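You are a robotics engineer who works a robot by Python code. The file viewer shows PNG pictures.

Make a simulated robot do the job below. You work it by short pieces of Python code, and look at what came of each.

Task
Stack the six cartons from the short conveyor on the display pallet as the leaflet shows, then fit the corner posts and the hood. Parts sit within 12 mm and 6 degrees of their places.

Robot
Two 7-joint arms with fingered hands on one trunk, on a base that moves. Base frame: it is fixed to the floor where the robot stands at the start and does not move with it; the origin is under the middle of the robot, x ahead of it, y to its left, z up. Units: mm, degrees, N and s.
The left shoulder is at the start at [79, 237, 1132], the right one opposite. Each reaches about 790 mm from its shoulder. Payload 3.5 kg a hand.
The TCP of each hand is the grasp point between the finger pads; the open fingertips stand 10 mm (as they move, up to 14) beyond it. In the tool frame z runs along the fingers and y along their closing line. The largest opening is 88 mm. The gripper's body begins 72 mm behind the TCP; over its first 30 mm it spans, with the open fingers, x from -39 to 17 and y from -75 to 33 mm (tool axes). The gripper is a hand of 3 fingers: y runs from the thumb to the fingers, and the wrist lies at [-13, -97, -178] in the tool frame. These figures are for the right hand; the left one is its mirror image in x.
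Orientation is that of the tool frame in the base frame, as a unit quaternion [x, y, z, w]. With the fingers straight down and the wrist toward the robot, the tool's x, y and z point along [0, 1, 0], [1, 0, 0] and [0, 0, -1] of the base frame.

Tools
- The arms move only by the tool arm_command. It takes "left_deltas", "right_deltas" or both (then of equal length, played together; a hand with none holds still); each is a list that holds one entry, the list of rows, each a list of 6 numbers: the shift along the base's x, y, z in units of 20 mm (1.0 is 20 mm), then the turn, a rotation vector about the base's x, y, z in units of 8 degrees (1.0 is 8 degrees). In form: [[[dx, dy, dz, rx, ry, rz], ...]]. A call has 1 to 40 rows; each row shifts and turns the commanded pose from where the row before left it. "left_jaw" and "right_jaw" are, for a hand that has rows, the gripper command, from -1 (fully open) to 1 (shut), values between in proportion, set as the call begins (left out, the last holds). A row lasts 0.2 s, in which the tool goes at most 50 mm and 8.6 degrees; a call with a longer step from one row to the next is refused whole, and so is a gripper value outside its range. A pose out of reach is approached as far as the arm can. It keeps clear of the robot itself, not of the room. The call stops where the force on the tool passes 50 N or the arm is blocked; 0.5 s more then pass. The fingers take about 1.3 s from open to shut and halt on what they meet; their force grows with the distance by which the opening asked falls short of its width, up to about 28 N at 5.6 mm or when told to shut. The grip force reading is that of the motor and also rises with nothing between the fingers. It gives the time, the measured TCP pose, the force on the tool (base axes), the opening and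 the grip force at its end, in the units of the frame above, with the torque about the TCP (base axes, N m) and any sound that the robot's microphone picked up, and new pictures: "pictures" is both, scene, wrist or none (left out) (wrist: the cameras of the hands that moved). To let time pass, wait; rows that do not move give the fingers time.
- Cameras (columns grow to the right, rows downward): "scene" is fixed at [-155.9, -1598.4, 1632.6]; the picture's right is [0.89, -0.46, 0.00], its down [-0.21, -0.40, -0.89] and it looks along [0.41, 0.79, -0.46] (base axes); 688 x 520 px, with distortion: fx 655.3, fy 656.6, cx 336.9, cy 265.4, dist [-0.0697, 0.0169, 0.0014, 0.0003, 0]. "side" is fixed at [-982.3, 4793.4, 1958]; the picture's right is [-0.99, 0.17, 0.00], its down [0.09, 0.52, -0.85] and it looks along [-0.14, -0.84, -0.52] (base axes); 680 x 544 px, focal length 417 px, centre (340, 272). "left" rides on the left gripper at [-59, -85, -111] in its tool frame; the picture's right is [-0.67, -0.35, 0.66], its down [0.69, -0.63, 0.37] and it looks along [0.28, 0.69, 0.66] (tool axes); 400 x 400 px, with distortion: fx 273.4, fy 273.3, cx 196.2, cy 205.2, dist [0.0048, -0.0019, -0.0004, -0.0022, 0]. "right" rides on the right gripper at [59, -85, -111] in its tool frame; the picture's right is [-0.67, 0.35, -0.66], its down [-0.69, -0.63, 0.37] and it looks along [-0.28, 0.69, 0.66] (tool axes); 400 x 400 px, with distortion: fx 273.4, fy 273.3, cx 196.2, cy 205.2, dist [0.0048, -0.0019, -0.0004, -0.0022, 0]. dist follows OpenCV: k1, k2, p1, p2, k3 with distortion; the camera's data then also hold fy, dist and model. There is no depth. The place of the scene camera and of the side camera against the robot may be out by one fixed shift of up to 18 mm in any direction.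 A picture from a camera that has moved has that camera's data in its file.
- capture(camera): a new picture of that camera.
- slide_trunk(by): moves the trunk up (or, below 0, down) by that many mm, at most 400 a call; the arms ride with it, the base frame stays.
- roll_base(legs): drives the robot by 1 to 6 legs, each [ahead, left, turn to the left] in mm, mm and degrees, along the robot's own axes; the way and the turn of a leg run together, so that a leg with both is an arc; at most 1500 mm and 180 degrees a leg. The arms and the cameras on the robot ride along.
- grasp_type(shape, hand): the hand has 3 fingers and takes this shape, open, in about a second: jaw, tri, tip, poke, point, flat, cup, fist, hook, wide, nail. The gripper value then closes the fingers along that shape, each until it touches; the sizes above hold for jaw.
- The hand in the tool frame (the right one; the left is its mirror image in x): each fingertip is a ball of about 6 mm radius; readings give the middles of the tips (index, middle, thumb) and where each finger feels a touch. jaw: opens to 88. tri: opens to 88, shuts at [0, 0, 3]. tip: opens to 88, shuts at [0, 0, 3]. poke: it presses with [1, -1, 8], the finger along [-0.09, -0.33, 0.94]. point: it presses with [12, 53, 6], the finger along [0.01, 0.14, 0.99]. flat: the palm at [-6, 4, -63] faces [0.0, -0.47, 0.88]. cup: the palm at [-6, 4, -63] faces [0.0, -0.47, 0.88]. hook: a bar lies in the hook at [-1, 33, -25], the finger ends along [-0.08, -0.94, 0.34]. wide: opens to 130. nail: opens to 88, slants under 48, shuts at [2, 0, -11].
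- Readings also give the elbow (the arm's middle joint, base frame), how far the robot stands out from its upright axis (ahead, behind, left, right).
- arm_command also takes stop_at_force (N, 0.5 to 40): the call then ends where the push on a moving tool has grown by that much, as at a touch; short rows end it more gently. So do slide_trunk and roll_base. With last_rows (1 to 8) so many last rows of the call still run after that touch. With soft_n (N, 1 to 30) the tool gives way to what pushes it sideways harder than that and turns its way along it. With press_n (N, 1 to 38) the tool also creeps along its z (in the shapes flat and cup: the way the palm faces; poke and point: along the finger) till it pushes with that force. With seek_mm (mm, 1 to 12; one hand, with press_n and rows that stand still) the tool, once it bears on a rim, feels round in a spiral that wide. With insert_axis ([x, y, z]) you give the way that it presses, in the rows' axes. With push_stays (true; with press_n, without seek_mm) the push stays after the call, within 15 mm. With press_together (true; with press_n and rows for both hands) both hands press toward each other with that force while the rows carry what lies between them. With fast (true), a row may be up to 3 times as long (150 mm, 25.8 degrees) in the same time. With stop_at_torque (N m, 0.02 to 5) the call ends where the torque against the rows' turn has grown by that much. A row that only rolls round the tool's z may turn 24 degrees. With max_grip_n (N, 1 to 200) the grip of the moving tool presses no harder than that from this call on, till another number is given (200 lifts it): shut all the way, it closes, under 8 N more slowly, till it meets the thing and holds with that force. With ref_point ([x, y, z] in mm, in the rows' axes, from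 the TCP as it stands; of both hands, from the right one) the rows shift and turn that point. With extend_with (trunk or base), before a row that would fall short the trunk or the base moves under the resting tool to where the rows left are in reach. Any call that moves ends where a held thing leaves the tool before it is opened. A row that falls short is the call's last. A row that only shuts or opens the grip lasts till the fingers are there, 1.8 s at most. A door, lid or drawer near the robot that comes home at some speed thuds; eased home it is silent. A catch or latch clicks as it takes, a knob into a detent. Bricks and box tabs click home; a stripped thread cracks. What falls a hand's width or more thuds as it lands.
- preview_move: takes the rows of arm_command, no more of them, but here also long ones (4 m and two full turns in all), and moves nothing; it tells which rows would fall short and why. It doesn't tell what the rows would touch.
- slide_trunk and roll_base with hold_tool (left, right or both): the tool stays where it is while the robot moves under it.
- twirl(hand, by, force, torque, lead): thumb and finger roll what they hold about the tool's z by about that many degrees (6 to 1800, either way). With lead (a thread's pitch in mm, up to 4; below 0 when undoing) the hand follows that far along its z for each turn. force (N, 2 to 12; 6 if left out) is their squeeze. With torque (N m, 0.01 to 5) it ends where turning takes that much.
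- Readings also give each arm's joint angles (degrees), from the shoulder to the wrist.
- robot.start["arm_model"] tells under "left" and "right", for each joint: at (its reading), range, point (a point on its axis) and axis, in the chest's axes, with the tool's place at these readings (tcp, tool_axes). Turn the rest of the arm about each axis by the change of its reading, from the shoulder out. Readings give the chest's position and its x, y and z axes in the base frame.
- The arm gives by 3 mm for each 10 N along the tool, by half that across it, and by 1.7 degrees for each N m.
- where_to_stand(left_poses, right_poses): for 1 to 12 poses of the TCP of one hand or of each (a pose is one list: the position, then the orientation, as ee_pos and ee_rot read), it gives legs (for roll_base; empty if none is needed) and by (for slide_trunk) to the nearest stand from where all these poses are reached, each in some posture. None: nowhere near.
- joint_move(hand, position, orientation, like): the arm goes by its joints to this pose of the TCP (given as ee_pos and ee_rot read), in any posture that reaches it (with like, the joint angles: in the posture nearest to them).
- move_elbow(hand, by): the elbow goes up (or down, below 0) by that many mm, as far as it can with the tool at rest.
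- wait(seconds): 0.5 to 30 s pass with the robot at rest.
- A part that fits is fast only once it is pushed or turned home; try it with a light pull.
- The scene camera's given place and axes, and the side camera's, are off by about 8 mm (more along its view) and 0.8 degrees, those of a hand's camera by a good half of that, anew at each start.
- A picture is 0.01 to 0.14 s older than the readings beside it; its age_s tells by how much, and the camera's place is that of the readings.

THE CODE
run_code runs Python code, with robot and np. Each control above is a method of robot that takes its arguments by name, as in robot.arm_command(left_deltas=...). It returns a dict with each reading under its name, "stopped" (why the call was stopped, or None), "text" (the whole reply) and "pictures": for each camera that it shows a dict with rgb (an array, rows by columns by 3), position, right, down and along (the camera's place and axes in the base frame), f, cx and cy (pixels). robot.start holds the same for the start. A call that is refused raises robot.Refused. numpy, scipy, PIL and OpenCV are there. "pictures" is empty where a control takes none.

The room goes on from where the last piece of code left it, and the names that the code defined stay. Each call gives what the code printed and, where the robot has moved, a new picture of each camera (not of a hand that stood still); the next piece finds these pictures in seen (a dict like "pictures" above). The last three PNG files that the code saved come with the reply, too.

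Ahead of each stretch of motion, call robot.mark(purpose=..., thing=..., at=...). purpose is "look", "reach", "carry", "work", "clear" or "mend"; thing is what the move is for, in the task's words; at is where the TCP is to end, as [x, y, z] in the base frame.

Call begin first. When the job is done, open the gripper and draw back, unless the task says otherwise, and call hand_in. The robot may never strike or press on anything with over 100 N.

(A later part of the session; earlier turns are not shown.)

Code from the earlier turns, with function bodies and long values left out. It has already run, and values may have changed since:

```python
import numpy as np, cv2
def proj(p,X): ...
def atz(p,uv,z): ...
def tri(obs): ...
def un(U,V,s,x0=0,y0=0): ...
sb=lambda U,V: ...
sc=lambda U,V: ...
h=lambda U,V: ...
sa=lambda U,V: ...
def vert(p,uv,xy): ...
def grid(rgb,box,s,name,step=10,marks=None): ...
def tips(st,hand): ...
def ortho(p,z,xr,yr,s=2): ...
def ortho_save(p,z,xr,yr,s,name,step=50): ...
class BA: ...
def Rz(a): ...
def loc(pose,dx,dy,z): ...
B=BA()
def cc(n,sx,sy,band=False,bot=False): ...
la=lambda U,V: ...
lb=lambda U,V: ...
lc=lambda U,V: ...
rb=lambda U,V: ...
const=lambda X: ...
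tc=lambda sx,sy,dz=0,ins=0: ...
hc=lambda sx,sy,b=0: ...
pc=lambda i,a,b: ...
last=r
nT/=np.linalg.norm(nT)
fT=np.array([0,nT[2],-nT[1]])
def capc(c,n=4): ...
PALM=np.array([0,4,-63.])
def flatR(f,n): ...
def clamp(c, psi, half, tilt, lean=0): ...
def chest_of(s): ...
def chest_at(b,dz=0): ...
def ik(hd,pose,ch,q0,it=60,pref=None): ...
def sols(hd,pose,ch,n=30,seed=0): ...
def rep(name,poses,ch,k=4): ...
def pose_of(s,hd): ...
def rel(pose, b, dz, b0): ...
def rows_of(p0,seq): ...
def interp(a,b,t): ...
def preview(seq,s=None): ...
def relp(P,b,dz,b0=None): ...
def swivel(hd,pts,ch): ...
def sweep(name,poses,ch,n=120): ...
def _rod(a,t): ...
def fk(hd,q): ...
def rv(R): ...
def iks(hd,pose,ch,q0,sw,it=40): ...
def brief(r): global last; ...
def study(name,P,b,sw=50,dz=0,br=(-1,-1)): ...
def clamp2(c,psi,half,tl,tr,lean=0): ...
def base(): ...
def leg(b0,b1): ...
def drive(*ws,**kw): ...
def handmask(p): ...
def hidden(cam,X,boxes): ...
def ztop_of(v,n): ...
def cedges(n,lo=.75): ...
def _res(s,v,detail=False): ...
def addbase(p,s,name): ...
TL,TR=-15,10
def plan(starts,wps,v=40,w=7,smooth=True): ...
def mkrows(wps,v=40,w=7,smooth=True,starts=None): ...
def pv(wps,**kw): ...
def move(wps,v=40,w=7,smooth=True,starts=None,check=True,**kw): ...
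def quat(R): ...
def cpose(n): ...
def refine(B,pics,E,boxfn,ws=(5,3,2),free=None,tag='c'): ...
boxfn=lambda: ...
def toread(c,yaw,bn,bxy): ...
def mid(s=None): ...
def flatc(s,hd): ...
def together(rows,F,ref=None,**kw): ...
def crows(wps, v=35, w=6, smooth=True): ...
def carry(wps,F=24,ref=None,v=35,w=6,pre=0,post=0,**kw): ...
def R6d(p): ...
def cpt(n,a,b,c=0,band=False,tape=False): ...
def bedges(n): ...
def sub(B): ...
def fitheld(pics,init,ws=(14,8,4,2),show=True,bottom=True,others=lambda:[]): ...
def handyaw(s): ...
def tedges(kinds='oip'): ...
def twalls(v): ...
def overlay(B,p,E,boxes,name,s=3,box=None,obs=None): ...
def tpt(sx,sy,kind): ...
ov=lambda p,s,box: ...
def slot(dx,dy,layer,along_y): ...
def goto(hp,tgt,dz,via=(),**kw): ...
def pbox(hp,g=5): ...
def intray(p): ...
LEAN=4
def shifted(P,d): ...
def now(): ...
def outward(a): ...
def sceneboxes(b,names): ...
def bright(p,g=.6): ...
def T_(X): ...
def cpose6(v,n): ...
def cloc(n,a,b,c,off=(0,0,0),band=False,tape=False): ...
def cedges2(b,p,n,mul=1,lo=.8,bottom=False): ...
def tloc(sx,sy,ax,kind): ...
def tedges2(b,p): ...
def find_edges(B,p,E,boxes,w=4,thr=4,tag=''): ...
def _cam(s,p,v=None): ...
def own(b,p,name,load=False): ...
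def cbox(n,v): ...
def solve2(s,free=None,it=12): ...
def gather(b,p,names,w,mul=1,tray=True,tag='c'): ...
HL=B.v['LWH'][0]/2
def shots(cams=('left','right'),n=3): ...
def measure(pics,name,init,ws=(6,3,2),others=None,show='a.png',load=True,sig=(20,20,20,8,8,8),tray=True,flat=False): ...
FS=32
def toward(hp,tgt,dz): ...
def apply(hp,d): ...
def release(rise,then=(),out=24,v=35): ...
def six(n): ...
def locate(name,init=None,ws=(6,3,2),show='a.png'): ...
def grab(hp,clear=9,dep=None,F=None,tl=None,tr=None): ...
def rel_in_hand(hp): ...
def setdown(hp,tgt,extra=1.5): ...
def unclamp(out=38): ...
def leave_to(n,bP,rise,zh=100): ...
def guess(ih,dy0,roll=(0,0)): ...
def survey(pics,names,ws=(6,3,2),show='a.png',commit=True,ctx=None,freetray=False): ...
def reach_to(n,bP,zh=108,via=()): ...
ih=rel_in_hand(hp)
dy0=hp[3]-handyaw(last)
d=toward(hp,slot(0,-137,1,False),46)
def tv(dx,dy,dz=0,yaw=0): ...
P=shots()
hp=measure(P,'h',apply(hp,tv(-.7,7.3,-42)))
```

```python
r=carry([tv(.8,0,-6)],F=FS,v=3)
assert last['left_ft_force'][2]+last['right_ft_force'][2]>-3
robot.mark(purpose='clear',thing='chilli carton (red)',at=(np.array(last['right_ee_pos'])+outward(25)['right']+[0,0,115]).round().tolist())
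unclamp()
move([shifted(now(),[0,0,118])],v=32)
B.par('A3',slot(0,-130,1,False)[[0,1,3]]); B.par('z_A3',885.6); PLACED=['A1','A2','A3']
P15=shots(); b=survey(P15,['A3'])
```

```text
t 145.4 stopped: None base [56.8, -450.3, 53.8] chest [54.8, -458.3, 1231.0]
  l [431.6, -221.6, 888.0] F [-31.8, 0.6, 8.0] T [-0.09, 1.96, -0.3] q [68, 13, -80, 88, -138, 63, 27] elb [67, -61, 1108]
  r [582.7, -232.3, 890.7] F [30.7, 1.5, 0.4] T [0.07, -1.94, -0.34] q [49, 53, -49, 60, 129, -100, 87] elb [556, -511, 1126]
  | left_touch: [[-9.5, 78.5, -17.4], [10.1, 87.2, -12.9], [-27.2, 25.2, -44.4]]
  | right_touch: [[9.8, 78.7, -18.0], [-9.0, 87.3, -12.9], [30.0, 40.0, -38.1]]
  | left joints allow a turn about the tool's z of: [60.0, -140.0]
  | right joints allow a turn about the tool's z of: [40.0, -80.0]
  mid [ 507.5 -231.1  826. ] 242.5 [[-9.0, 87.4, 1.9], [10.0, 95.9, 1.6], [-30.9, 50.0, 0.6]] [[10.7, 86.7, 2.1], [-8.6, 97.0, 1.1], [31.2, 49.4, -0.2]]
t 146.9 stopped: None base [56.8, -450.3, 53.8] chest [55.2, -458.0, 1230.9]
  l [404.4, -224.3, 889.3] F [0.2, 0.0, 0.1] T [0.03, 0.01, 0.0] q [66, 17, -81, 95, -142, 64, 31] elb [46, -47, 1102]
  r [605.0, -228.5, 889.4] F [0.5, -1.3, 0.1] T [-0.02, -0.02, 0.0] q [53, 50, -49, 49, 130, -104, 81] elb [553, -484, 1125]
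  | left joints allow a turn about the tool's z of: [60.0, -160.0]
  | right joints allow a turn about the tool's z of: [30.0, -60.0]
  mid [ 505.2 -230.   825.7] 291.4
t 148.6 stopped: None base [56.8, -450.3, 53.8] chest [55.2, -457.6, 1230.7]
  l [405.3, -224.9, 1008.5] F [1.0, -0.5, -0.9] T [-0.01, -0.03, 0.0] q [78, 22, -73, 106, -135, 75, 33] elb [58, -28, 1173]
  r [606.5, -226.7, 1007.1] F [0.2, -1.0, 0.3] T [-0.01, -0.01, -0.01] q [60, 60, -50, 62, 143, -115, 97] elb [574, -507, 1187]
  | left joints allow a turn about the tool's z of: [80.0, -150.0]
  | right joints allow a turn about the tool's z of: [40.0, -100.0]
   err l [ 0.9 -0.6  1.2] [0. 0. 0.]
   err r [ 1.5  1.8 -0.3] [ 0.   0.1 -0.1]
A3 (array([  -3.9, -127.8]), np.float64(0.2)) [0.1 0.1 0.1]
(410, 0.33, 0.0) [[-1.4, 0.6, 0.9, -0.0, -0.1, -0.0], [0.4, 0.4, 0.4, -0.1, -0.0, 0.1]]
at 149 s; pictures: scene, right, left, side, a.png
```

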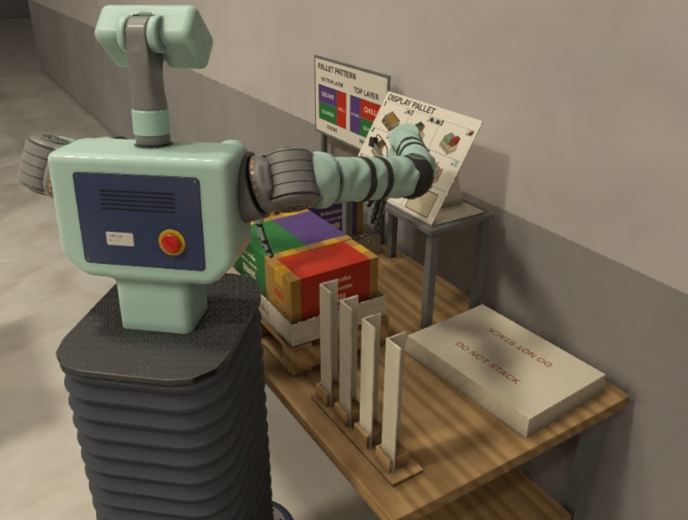

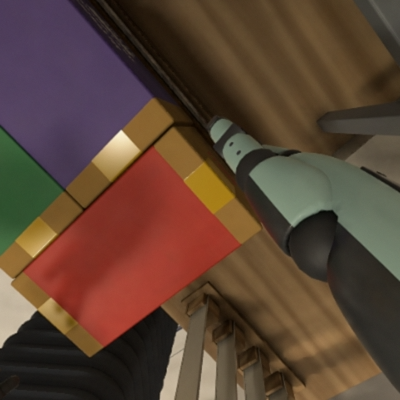

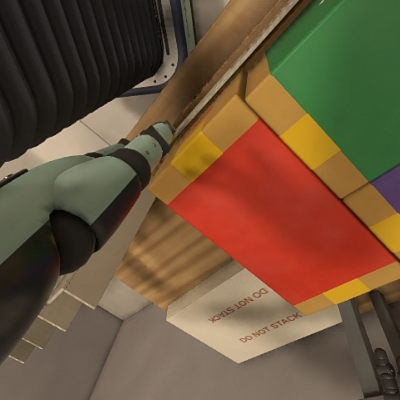

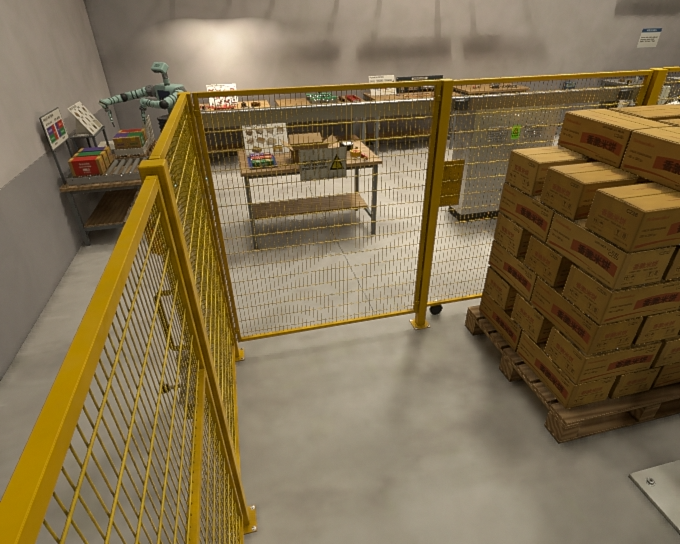

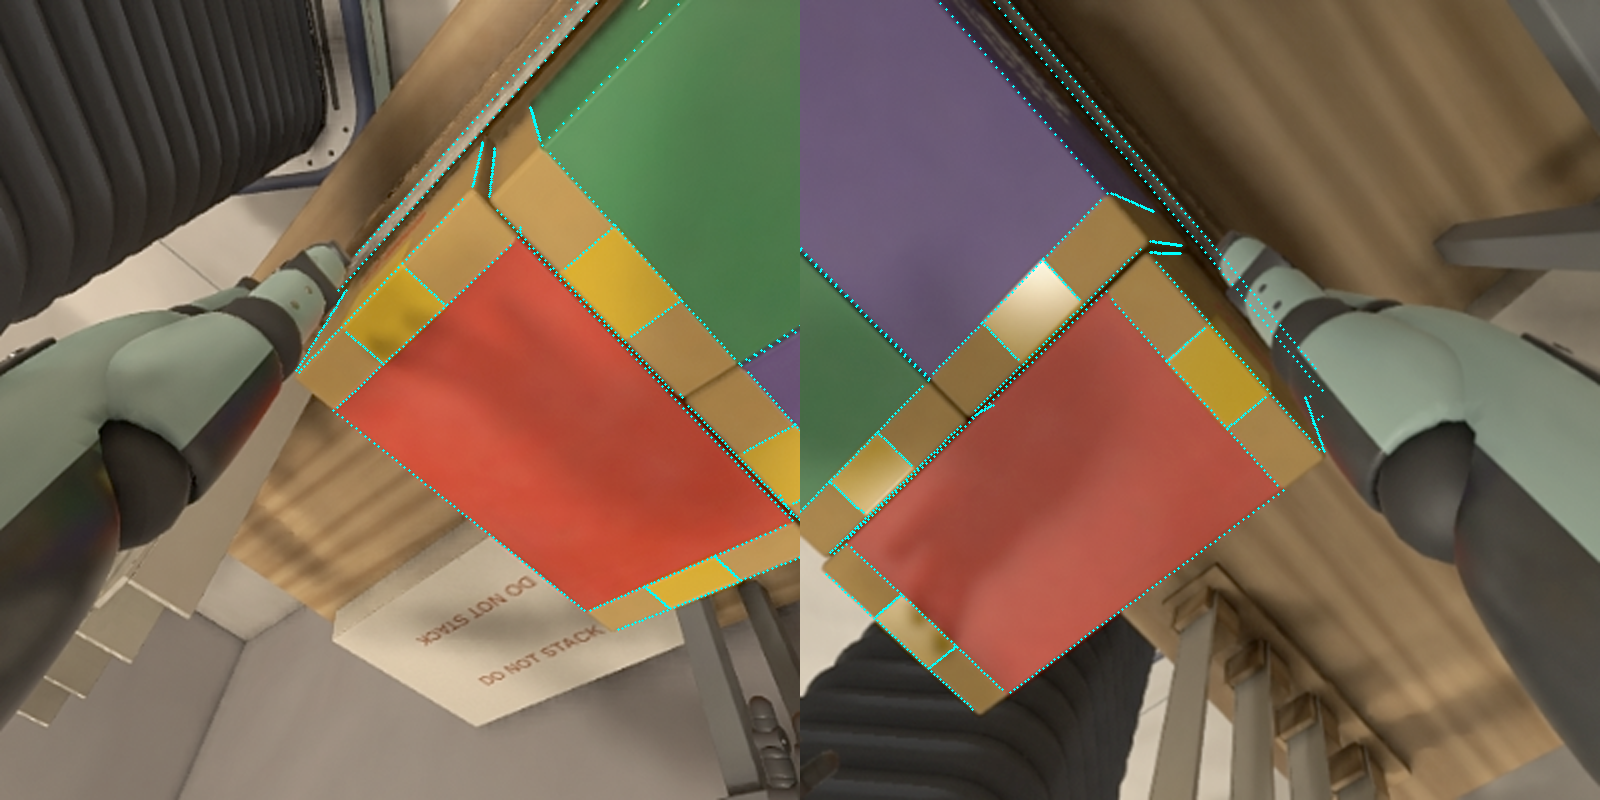

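```python
a3=locate('A3',show=None); 
def hand_at(hd,hp,off,z,tilt=None,lean=LEAN):
    return clamp(np.r_[hp[:2],z],hp[3]+90,HL+off,(TL if hd=='left' else TR) if tilt is None else tilt,lean)[hd]
W=[{'left':hand_at('left',a3,10,850)},{'left':hand_at('left',a3,4,828)}]
robot.mark(purpose='mend',thing='chilli carton (red), 4 mm too far forward',at=hand_at('left',a3,-6,828)[0].round().tolist())
move(W,v=25)
move([{'left':hand_at('left',a3,-6.5,828)}],v=2.5,smooth=False)
P=shots(); b=survey(P,['A3'])
```

```text
A3 [ 503.8 -230.   885.7    4.5   -0.1    0.2] was [ 504.  -231.3  885.6    4.6    0.     0. ] (192, 0.33, 0.0) [[-0.3, -0.0, 0.5, -0.0, 0.0, 0.0], [-0.2, -0.3, -0.4, -0.1, 0.0, -0.1]]
t 150.4 stopped: None base [56.8, -450.3, 53.8] chest [55.2, -457.7, 1230.7]
  l [410.6, -217.9, 890.0] F [-0.6, 0.2, 0.2] T [-0.02, 0.03, 0.0] q [65, 18, -80, 96, -146, 62, 33] elb [43, -50, 1097]
  r [606.3, -226.5, 1007.1] F [-0.2, -0.3, -0.1] T [-0.01, -0.05, 0.0] q [60, 60, -50, 62, 143, -115, 97] elb [569, -510, 1185]
  | left joints allow a turn about the tool's z of: [60.0, -160.0]
   err l [ 0.4  1.9 -3.6] [-0.1 -0.   0.2]
t 151.8 stopped: None base [56.8, -450.3, 53.8] chest [55.0, -457.7, 1230.7]
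  l [419.7, -220.7, 895.1] F [-0.8, 0.6, -0.6] T [0.04, 0.07, -0.04] q [66, 16, -80, 94, -145, 62, 32] elb [47, -56, 1101]
  r [606.2, -226.5, 1007.2] F [-0.1, 0.6, 0.5] T [-0.01, 0.01, 0.0] q [60, 60, -50, 62, 143, -115, 97] elb [569, -510, 1185]
  | left_touch: [[-10.3, 79.0, -16.8], [8.9, 87.4, -12.0], -]
  | left joints allow a turn about the tool's z of: [60.0, -150.0]
   err l [-1.  -1.7  1.5] [ 0. -0.  0.]
A3 (array([  -3.9, -127.6]), np.float64(0.1)) [0.1 0.1 0.1]
(354, 0.34, 0.0) [[-2.3, -0.1, 1.7, 0.1, 0.0, 0.0], [0.5, 0.4, 0.7, -0.1, 0.0, 0.1]]
at 152 s; pictures: scene, left, side, a.png
```

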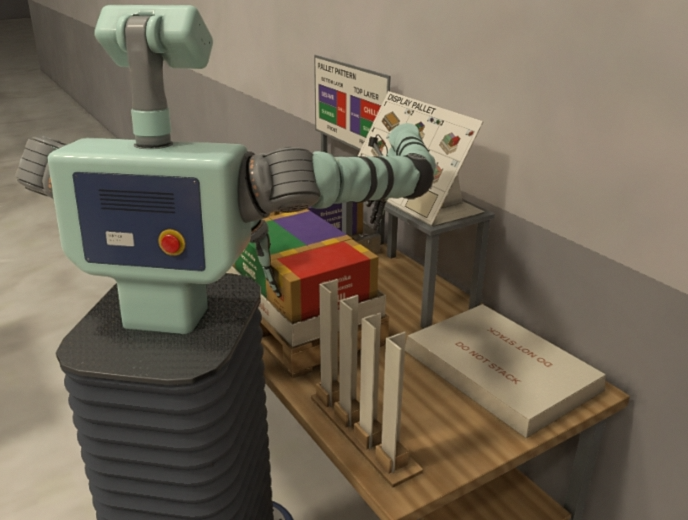

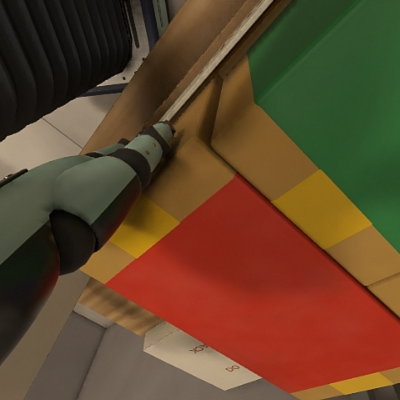

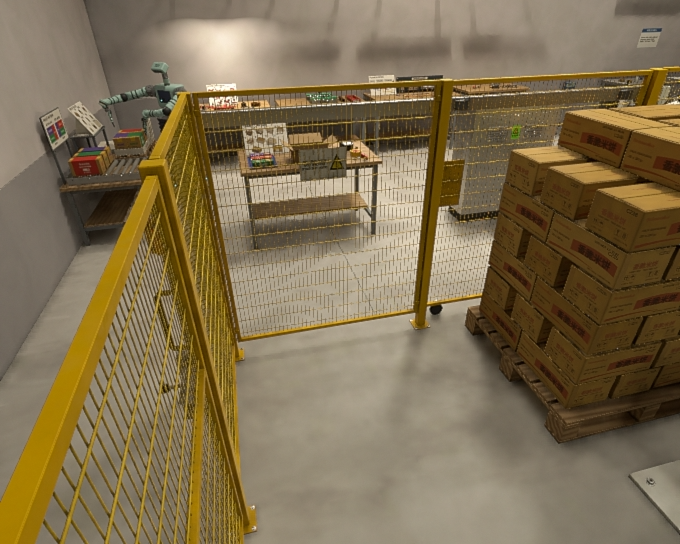

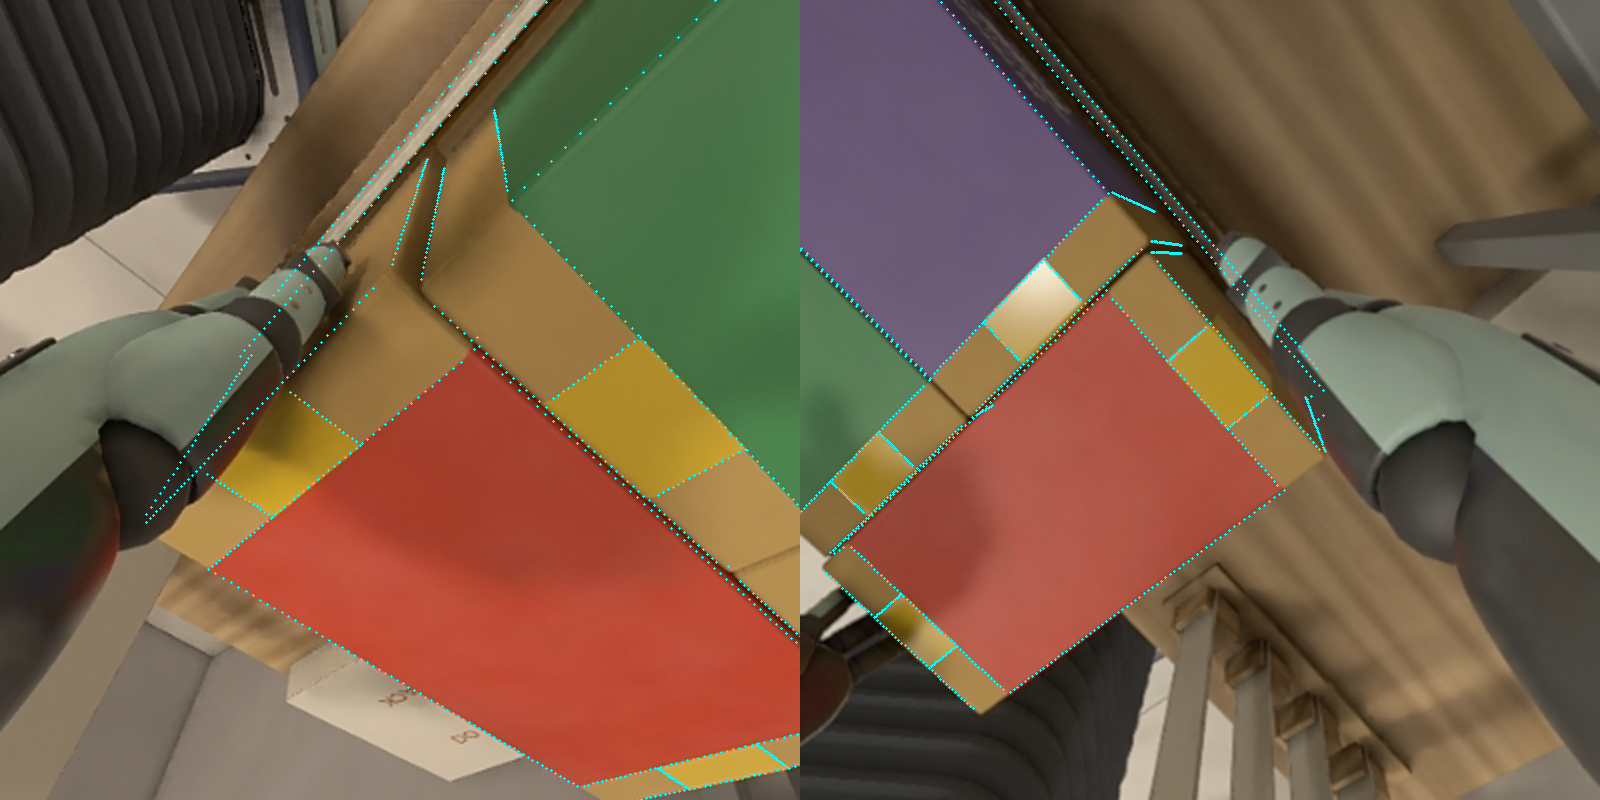

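```python
def nudge(hd,vec,n=3,**kw):
    r=robot.arm_command(**{hd+'_deltas':[[np.r_[np.array(vec)/20/n,0,0,0].tolist()]*n]},**kw); brief(r); return r
nudge('left',tv(7,0)[:3])
P=shots(); b=survey(P,['A3'],show=None)
```

```text
t 152.9 stopped: None base [56.8, -450.3, 53.8] chest [54.8, -457.8, 1230.7]
  l [427.5, -218.8, 894.4] F [-3.1, 0.2, 1.0] T [-0.01, 0.25, -0.07] q [66, 15, -80, 92, -144, 62, 31] elb [56, -56, 1102]
  r [606.2, -226.5, 1007.1] F [-0.3, -0.2, -0.3] T [-0.01, 0.01, -0.01] q [60, 60, -50, 62, 143, -115, 97] elb [575, -508, 1183]
  | left_touch: [[-9.1, 79.8, -16.8], [8.9, 88.6, -13.7], -]
  | left joints allow a turn about the tool's z of: [60.0, -150.0]
A3 (array([   1.9, -127.7]), np.float64(0.2)) [0.1 0.1 0.1]
(362, 0.35, 0.0) [[-0.9, 0.1, 1.2, -0.1, -0.1, 0.0], [0.4, 0.3, 0.5, -0.1, 0.0, 0.1]]
at 153 s; pictures: scene, left, side
```

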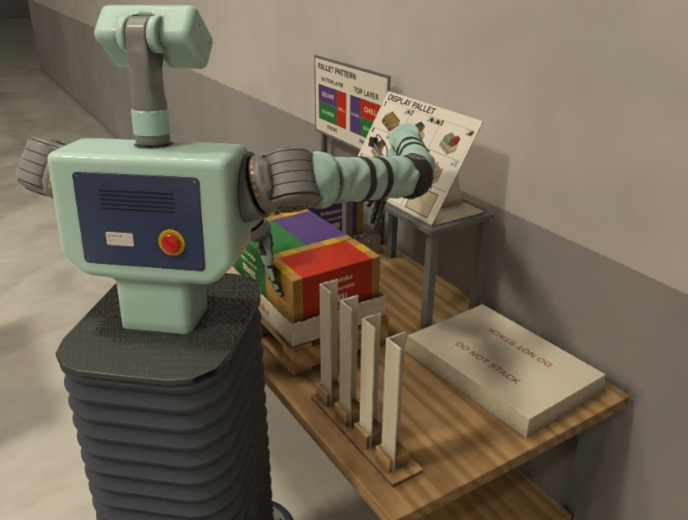

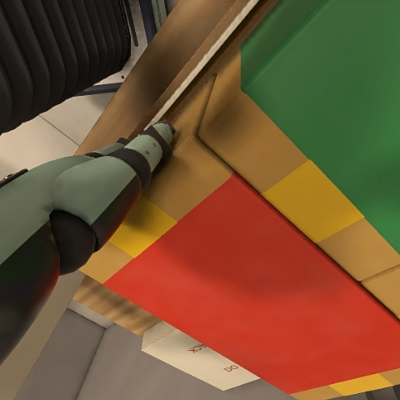

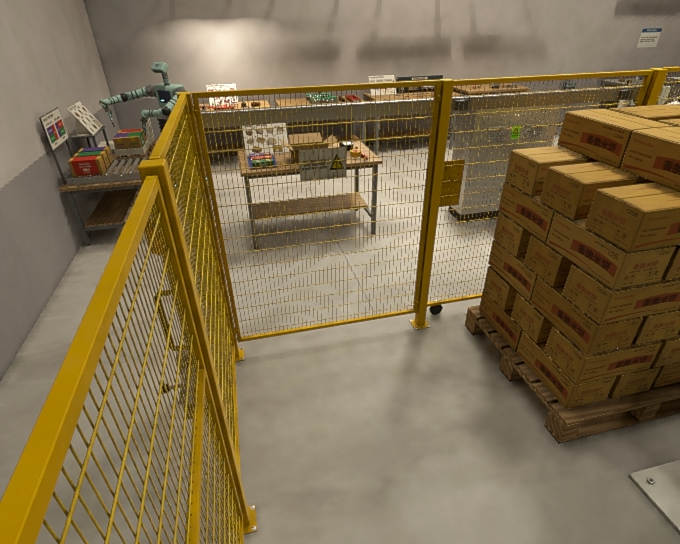

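```python
robot.mark(purpose='clear',thing='chilli carton (red)',at=hand_at('left',a3,30,950)[0].round().tolist())
move([{'left':hand_at('left',a3,10,835)},{'left':hand_at('left',a3,30,950)}],v=30)
c,yaw=cpose('RB'); bP=(-15,380,55)
def pullpose(c,yaw,x,z,lean,tilt=TR):
    f=clamp(np.array([0,0,0.]),yaw+90,0,tilt,lean)['right'][1]; tip=PALM+96*fT+3*nT+np.array([-3,0,0])
    C=np.r_[c[:2],z]+Rz(yaw)@[x,0,0]; return (C-f@tip,f)
for x,l in ((-25,-40),(-325,-20)): study('pull',{'right':pullpose(c,yaw,x,842,l)},bP,70)
robot.mark(purpose='reach',thing='chilli carton (red), far row',at=pullpose(c,yaw,-25,842,-40)[0].round().tolist())
P16=shots()
r=drive(bP)
g=locate('RB')
```

```text
t 154.8 stopped: None base [56.8, -450.3, 53.8] chest [55.1, -457.7, 1230.7]
  l [385.5, -220.8, 1016.2] F [-0.5, -0.4, -0.2] T [0.01, -0.02, 0.03] q [76, 26, -73, 113, -141, 76, 37] elb [40, -17, 1168]
  r [606.3, -226.5, 1007.1] F [0.4, -0.6, 0.5] T [0.02, -0.03, 0.01] q [60, 60, -50, 62, 143, -115, 97] elb [572, -506, 1186]
  | left joints allow a turn about the tool's z of: [70.0, -160.0]
   err l [1.2 1.1 0.6] [ 0.2 -0.3  0. ]
pull
    r [39, 52, -34, 72, 76, -83, 93] m69  elb [468, 295, 1093] wr [589, 553, 1057]
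pull
    r [31, 55, -43, 119, 90, -100, 138] m24  elb [458, 259, 1076] wr [371, 533, 1081]
t 159.4 stopped: None base [-6.0, 383.8, 55.1] chest [-8.7, 377.6, 1230.8]
  l [315.9, 617.8, 1017.5] F [0.0, 0.8, -0.2] T [0.02, -0.02, 0.0] q [76, 26, -73, 113, -141, 76, 37] elb [-32, 820, 1169]
  r [537.5, 616.4, 1008.5] F [0.6, -0.3, -0.2] T [0.03, -0.02, -0.02] q [60, 60, -50, 62, 143, -115, 97] elb [508, 341, 1183]
RB [725.6 611.7 836.3   4.4  -0.   -0.1] was [719.8 611.1 835.6   4.3   0.    0. ] (99, 0.22, 0.0) [[-0.0, 0.0, 0.2, -0.0, 0.0, 0.0], [-0.1, -0.0, 0.1, -0.0, 0.0, 0.0]]
at 159 s; pictures: scene, right, left, side, a.png
```

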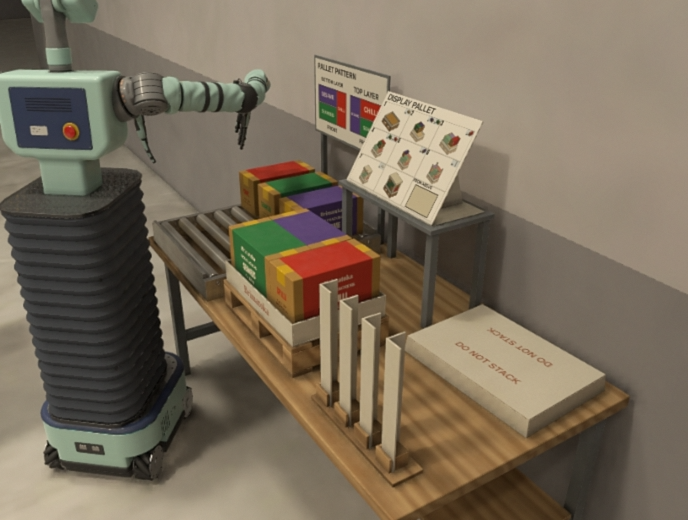

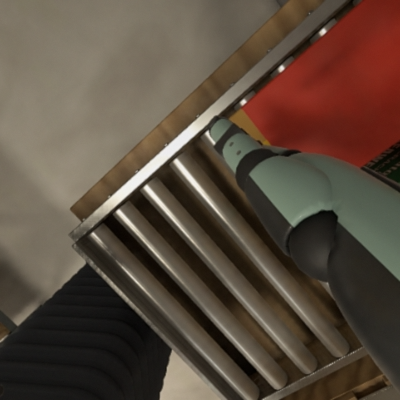

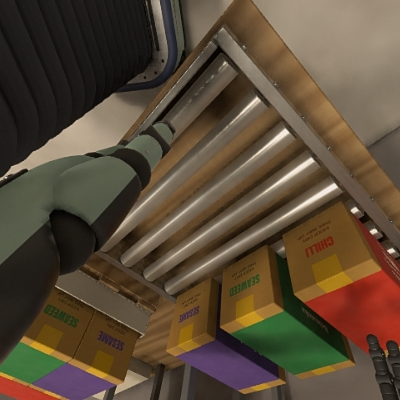

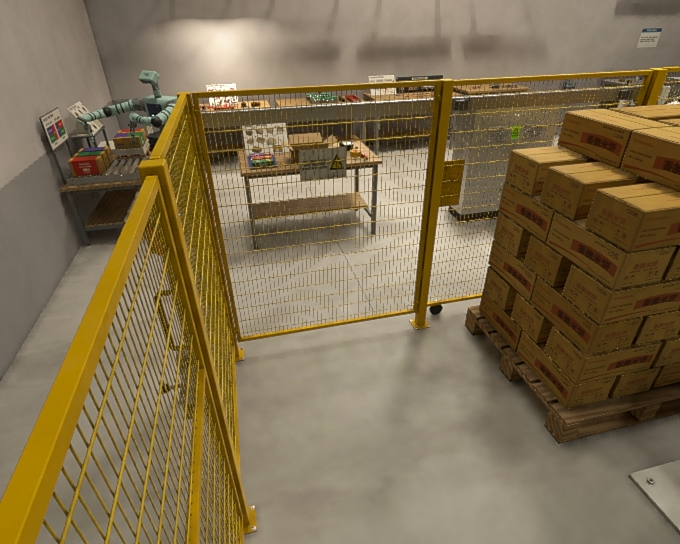

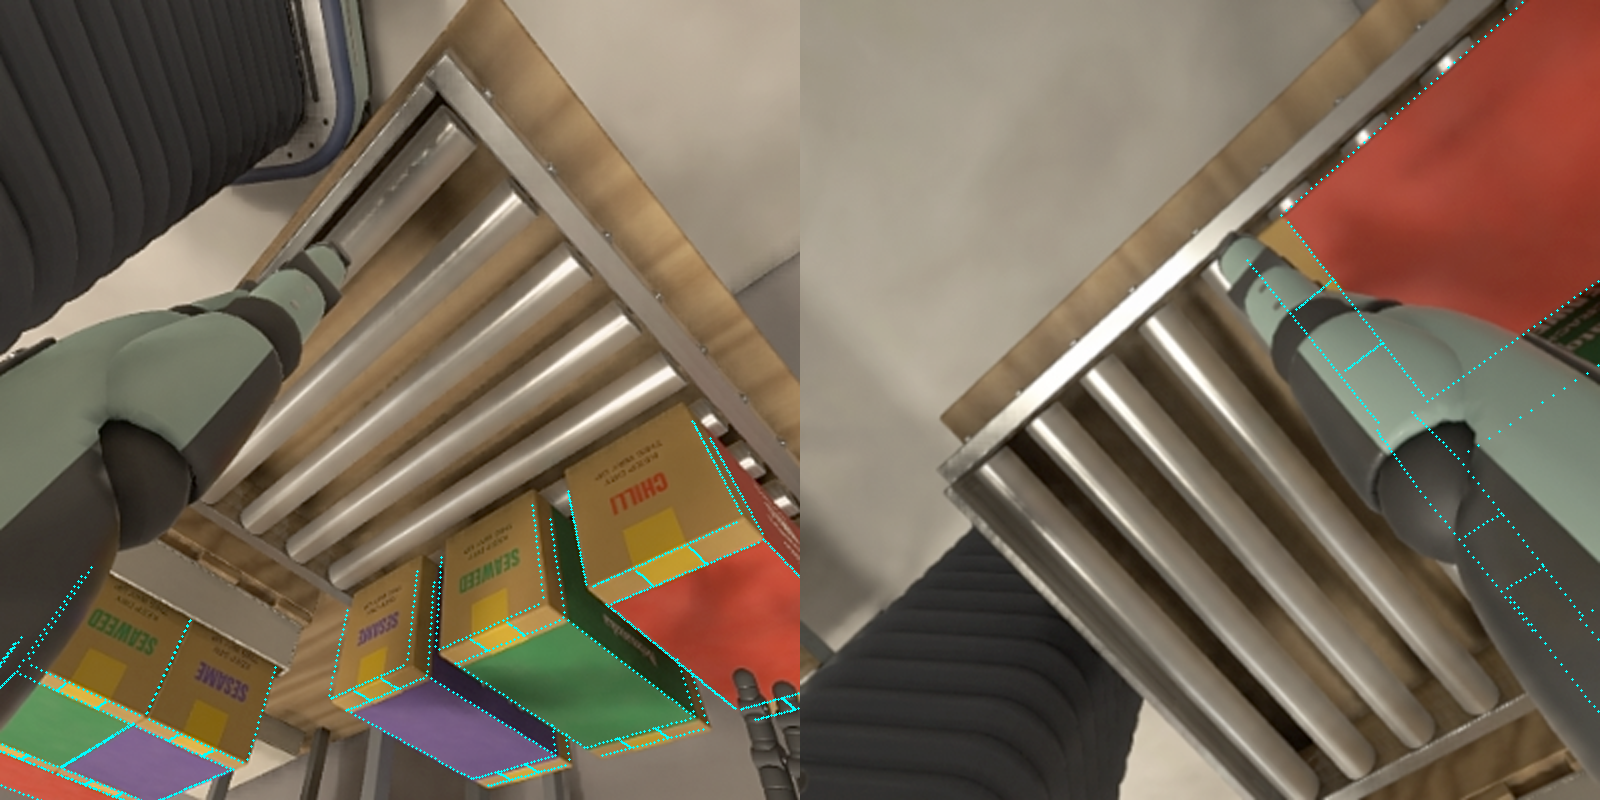

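```python
TIP=PALM+96*fT+3*nT+np.array([-3,0,0])
def tipnow(): p,R=pose_of(last,'right'); return p+R@TIP
def pull_rows(dist,dlean,yaw,v=22,side=0):
    ax=Rz(yaw)@[0,1,0]
    return crows([np.r_[Rz(yaw)@[-dist,side,0],ax*dlean]],v=v,w=3)
R1_=pullpose(g,g[3],-25,848,-40)[1];R2_=pullpose(g,g[3],-25,848,-12)[1]; print(np.degrees(rv(R2_@R1_.T)).round(1))
move([{'right':pullpose(g,g[3],-40,880,-35)},{'right':pullpose(g,g[3],-25,846,-40)}],v=28,w=7)
print(tipnow(),tips(last,'right').round())
robot.mark(purpose='work',thing='chilli carton (red), drawn forward on the rollers',at=pullpose(g,g[3],-322,842,-12)[0].round().tolist())
rows=[[0]*6]*4+pull_rows(50,0,g[3],v=14)
r=robot.arm_command(right_deltas=[rows],press_n=8,insert_axis=[0,0,-1],push_stays=True); brief(r); print(tipnow(),flatc(r,'right'))
g2=locate('RB',g+np.r_[Rz(g[3])@[-48,0,0],0,0,0],ws=(10,6,3,2))
```

```text
[-2.1 27.5  4.9]
t 161.5 stopped: None base [-6.0, 383.6, 55.1] chest [-9.8, 379.1, 1230.4]
  l [316.0, 619.8, 1016.7] F [-0.4, 0.3, 0.2] T [0.01, -0.01, 0.04] q [76, 26, -72, 113, -141, 76, 37] elb [-32, 820, 1169]
  r [611.4, 604.8, 864.5] F [0.4, -0.2, 0.3] T [-0.01, -0.01, -0.02] q [45, 61, -51, 77, 82, -75, 99] elb [497, 292, 1132]
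  | right joints allow a turn about the tool's z of: [70.0, -90.0]
   err r [-3.   2.  -0.2] [-0.2  0.2 -0.1]
[697.66515859 611.54035211 845.36716102] [[695. 623. 855.]
 [700. 606. 844.]
 [668. 639. 887.]]
t 164.0 stopped: None base [-6.0, 383.6, 55.1] chest [-12.0, 379.2, 1231.0]
  l [315.9, 620.0, 1016.6] F [0.0, 0.1, -0.2] T [-0.02, 0.0, -0.03] q [76, 26, -72, 113, -140, 76, 37] elb [-32, 819, 1167]
  r [563.8, 601.7, 855.2] F [0.7, -0.5, 7.6] T [0.0, -0.79, -0.02] q [42, 62, -52, 89, 76, -77, 111] elb [497, 279, 1130]
  | right_touch: [-, [-8.5, 92.3, -14.9], -]
  | right joints allow a turn about the tool's z of: [90.0, -120.0]
[650.57421816 608.13790091 838.4082176 ] [[9.7, 89.1, -0.6], [-8.7, 97.5, -1.6], [33.5, 50.9, 1.4]]
RB [681.5 608.4 837.5   4.3   0.   -0.2] was [719.8 611.1 835.6   4.3   0.    0. ] (171, 0.45, 0.0) [[-1.4, -0.8, -0.1, 0.0, 0.1, -0.0], [0.5, -1.4, 0.6, 0.1, 0.1, -0.0]]
at 164 s; pictures: scene, right, side, a.png
```

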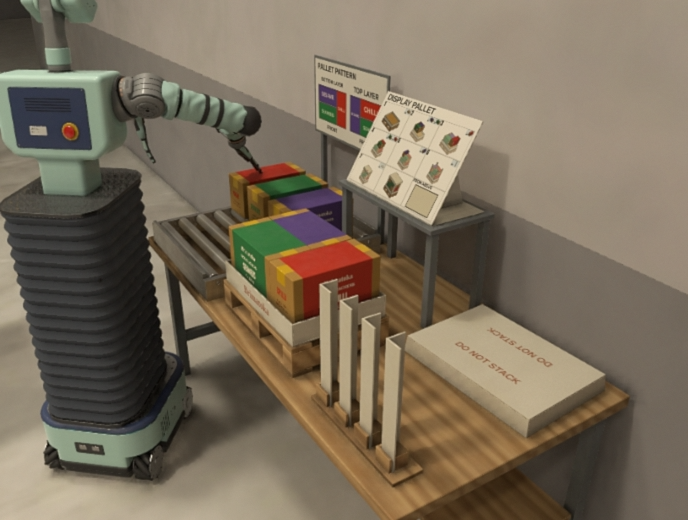

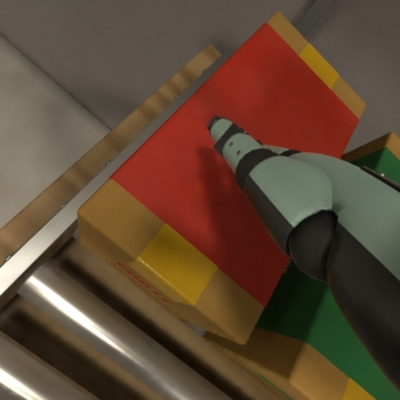

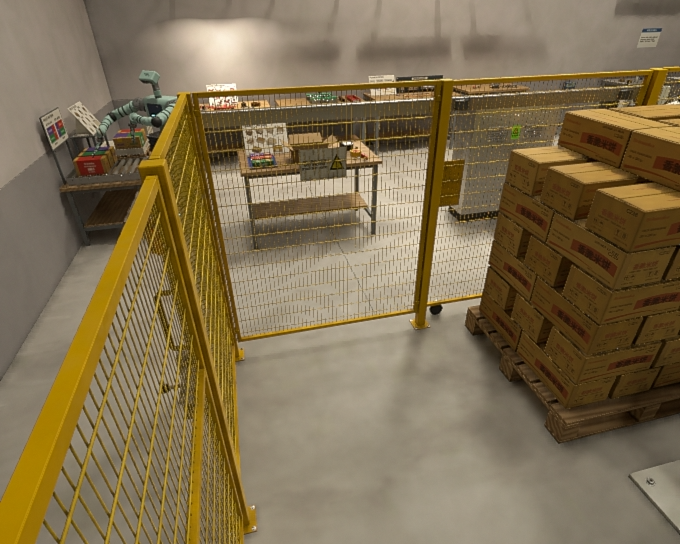

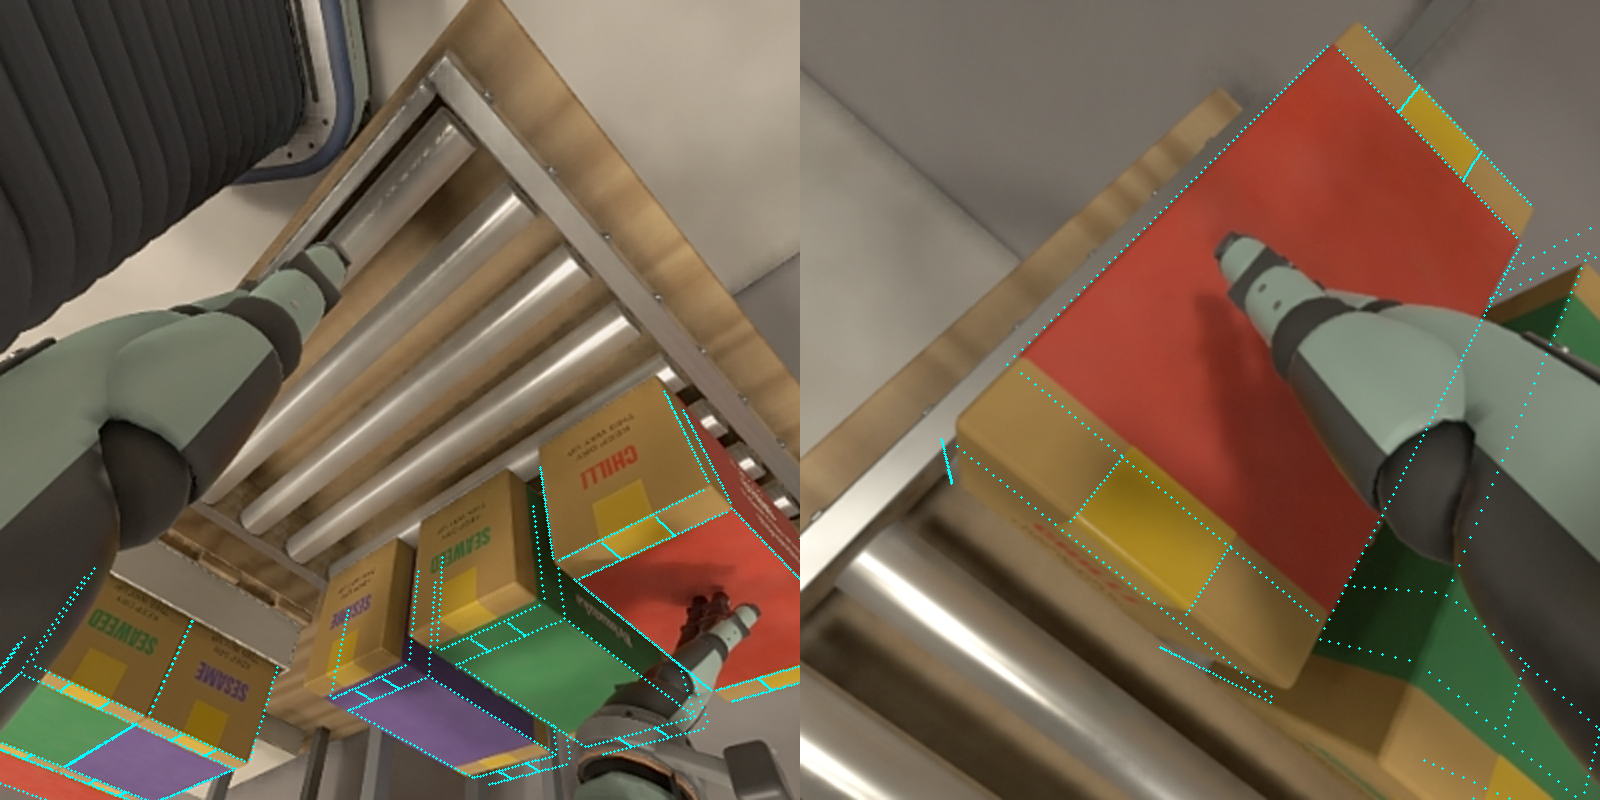

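```python
rows=pull_rows(250,26,g[3],v=17)
ref=(tipnow()-np.array(last['right_ee_pos'])).tolist()
print(robot.preview_move(right_deltas=[rows],ref_point=ref)['text'][:300])
r=robot.arm_command(right_deltas=[rows+[[0]*6]*2],press_n=7,insert_axis=[0,0,-1],ref_point=ref); brief(r); print(tipnow(),flatc(r,'right'))
```

```text
every row is in reach
right fingertips at the last pose, as now bent (base frame): [[400.0, 602.0, 844.0], [399.0, 584.0, 833.0], [391.0, 620.0, 885.0]]
t 169.3 stopped: None base [-6.0, 383.6, 55.1] chest [-11.8, 379.2, 1231.0]
  l [316.2, 620.1, 1016.7] F [-1.5, 0.3, -0.3] T [-0.02, 0.01, 0.04] q [76, 26, -72, 113, -140, 76, 37] elb [-32, 819, 1167]
  r [329.8, 583.7, 896.3] F [0.0, -0.2, 8.9] T [-0.02, -0.62, -0.02] q [41, 62, -56, 119, 94, -86, 140] elb [496, 280, 1126]
  | right_touch: [-, [-11.7, 93.1, -13.4], -]
  | right joints allow a turn about the tool's z of: [70.0, -160.0]
[400.48678038 589.16647245 843.13354235] [[9.7, 89.1, -0.6], [-8.6, 96.5, 5.0], [33.5, 50.9, 1.4]]
at 169 s; pictures: scene, right, side
```

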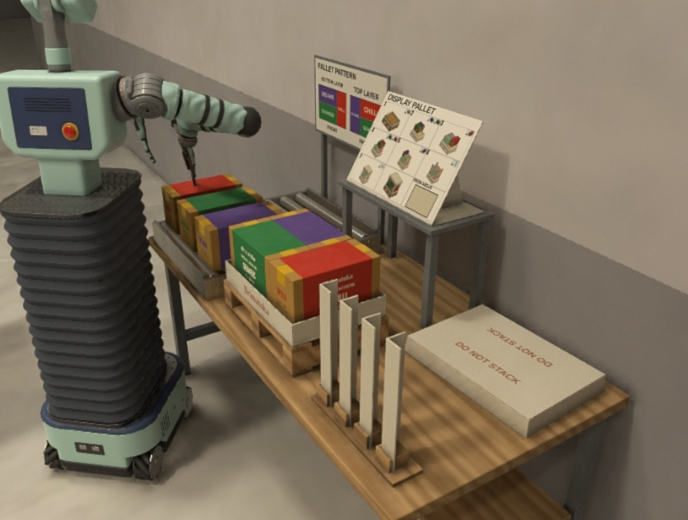

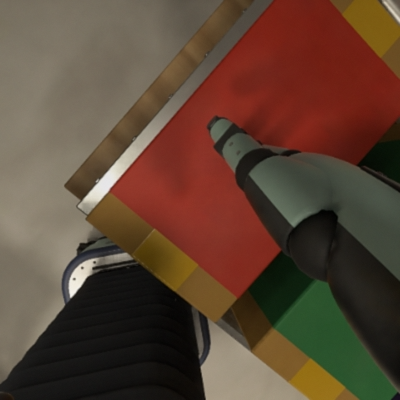

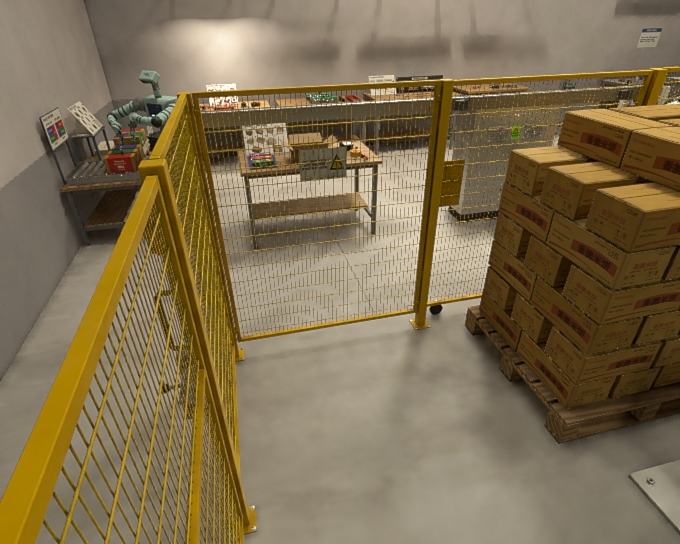

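```python
for n in ('RB','GB','PB'): B.par(n,B.v[n]+np.r_[(Rz(4.4)@[-296,0,0])[:2],0])
gg=g+np.r_[Rz(g[3])@[-296,0,0],0,0,0]
hov=clamp2(gg[:3]+[0,0,45],gg[3]+90,HL+14,TL,TR,LEAN)
robot.mark(purpose='reach',thing='chilli carton (red), top layer',at=hov['right'][0].round().tolist())
move([shifted(now(),{'left':[0,0,-10],'right':[0,0,35]}),hov],v=28,w=6)
g=locate('RB',gg,ws=(10,6,3,2))
```

```text
t 172.1 stopped: None base [-6.0, 383.6, 55.1] chest [-9.2, 379.4, 1231.5]
  l [326.2, 598.2, 947.9] F [0.1, 0.4, 0.6] T [-0.01, -0.03, 0.02] q [70, 19, -78, 106, -148, 70, 38] elb [-27, 796, 1122]
  r [533.1, 586.8, 946.1] F [-0.1, 0.8, 0.0] T [0.0, 0.01, -0.02] q [52, 60, -50, 61, 143, -109, 88] elb [502, 316, 1154]
  | left joints allow a turn about the tool's z of: [60.0, -160.0]
  | right joints allow a turn about the tool's z of: [40.0, -80.0]
   err l [-0.8 -0.4  1. ] [ 0.1 -0.1 -0. ]
   err r [-0.5  1.8 -2.1] [0.1 1.4 0.3]
RB [427.9 589.5 837.2   4.4  -0.1  -0. ] was [424.7 588.4 835.6   4.3   0.    0. ] (205, 0.27, 0.0) [[-0.2, -0.5, 0.5, -0.1, 0.0, -0.0], [0.0, -0.2, -0.5, -0.0, -0.1, 0.0]]
at 172 s; pictures: scene, right, left, side, a.png
```

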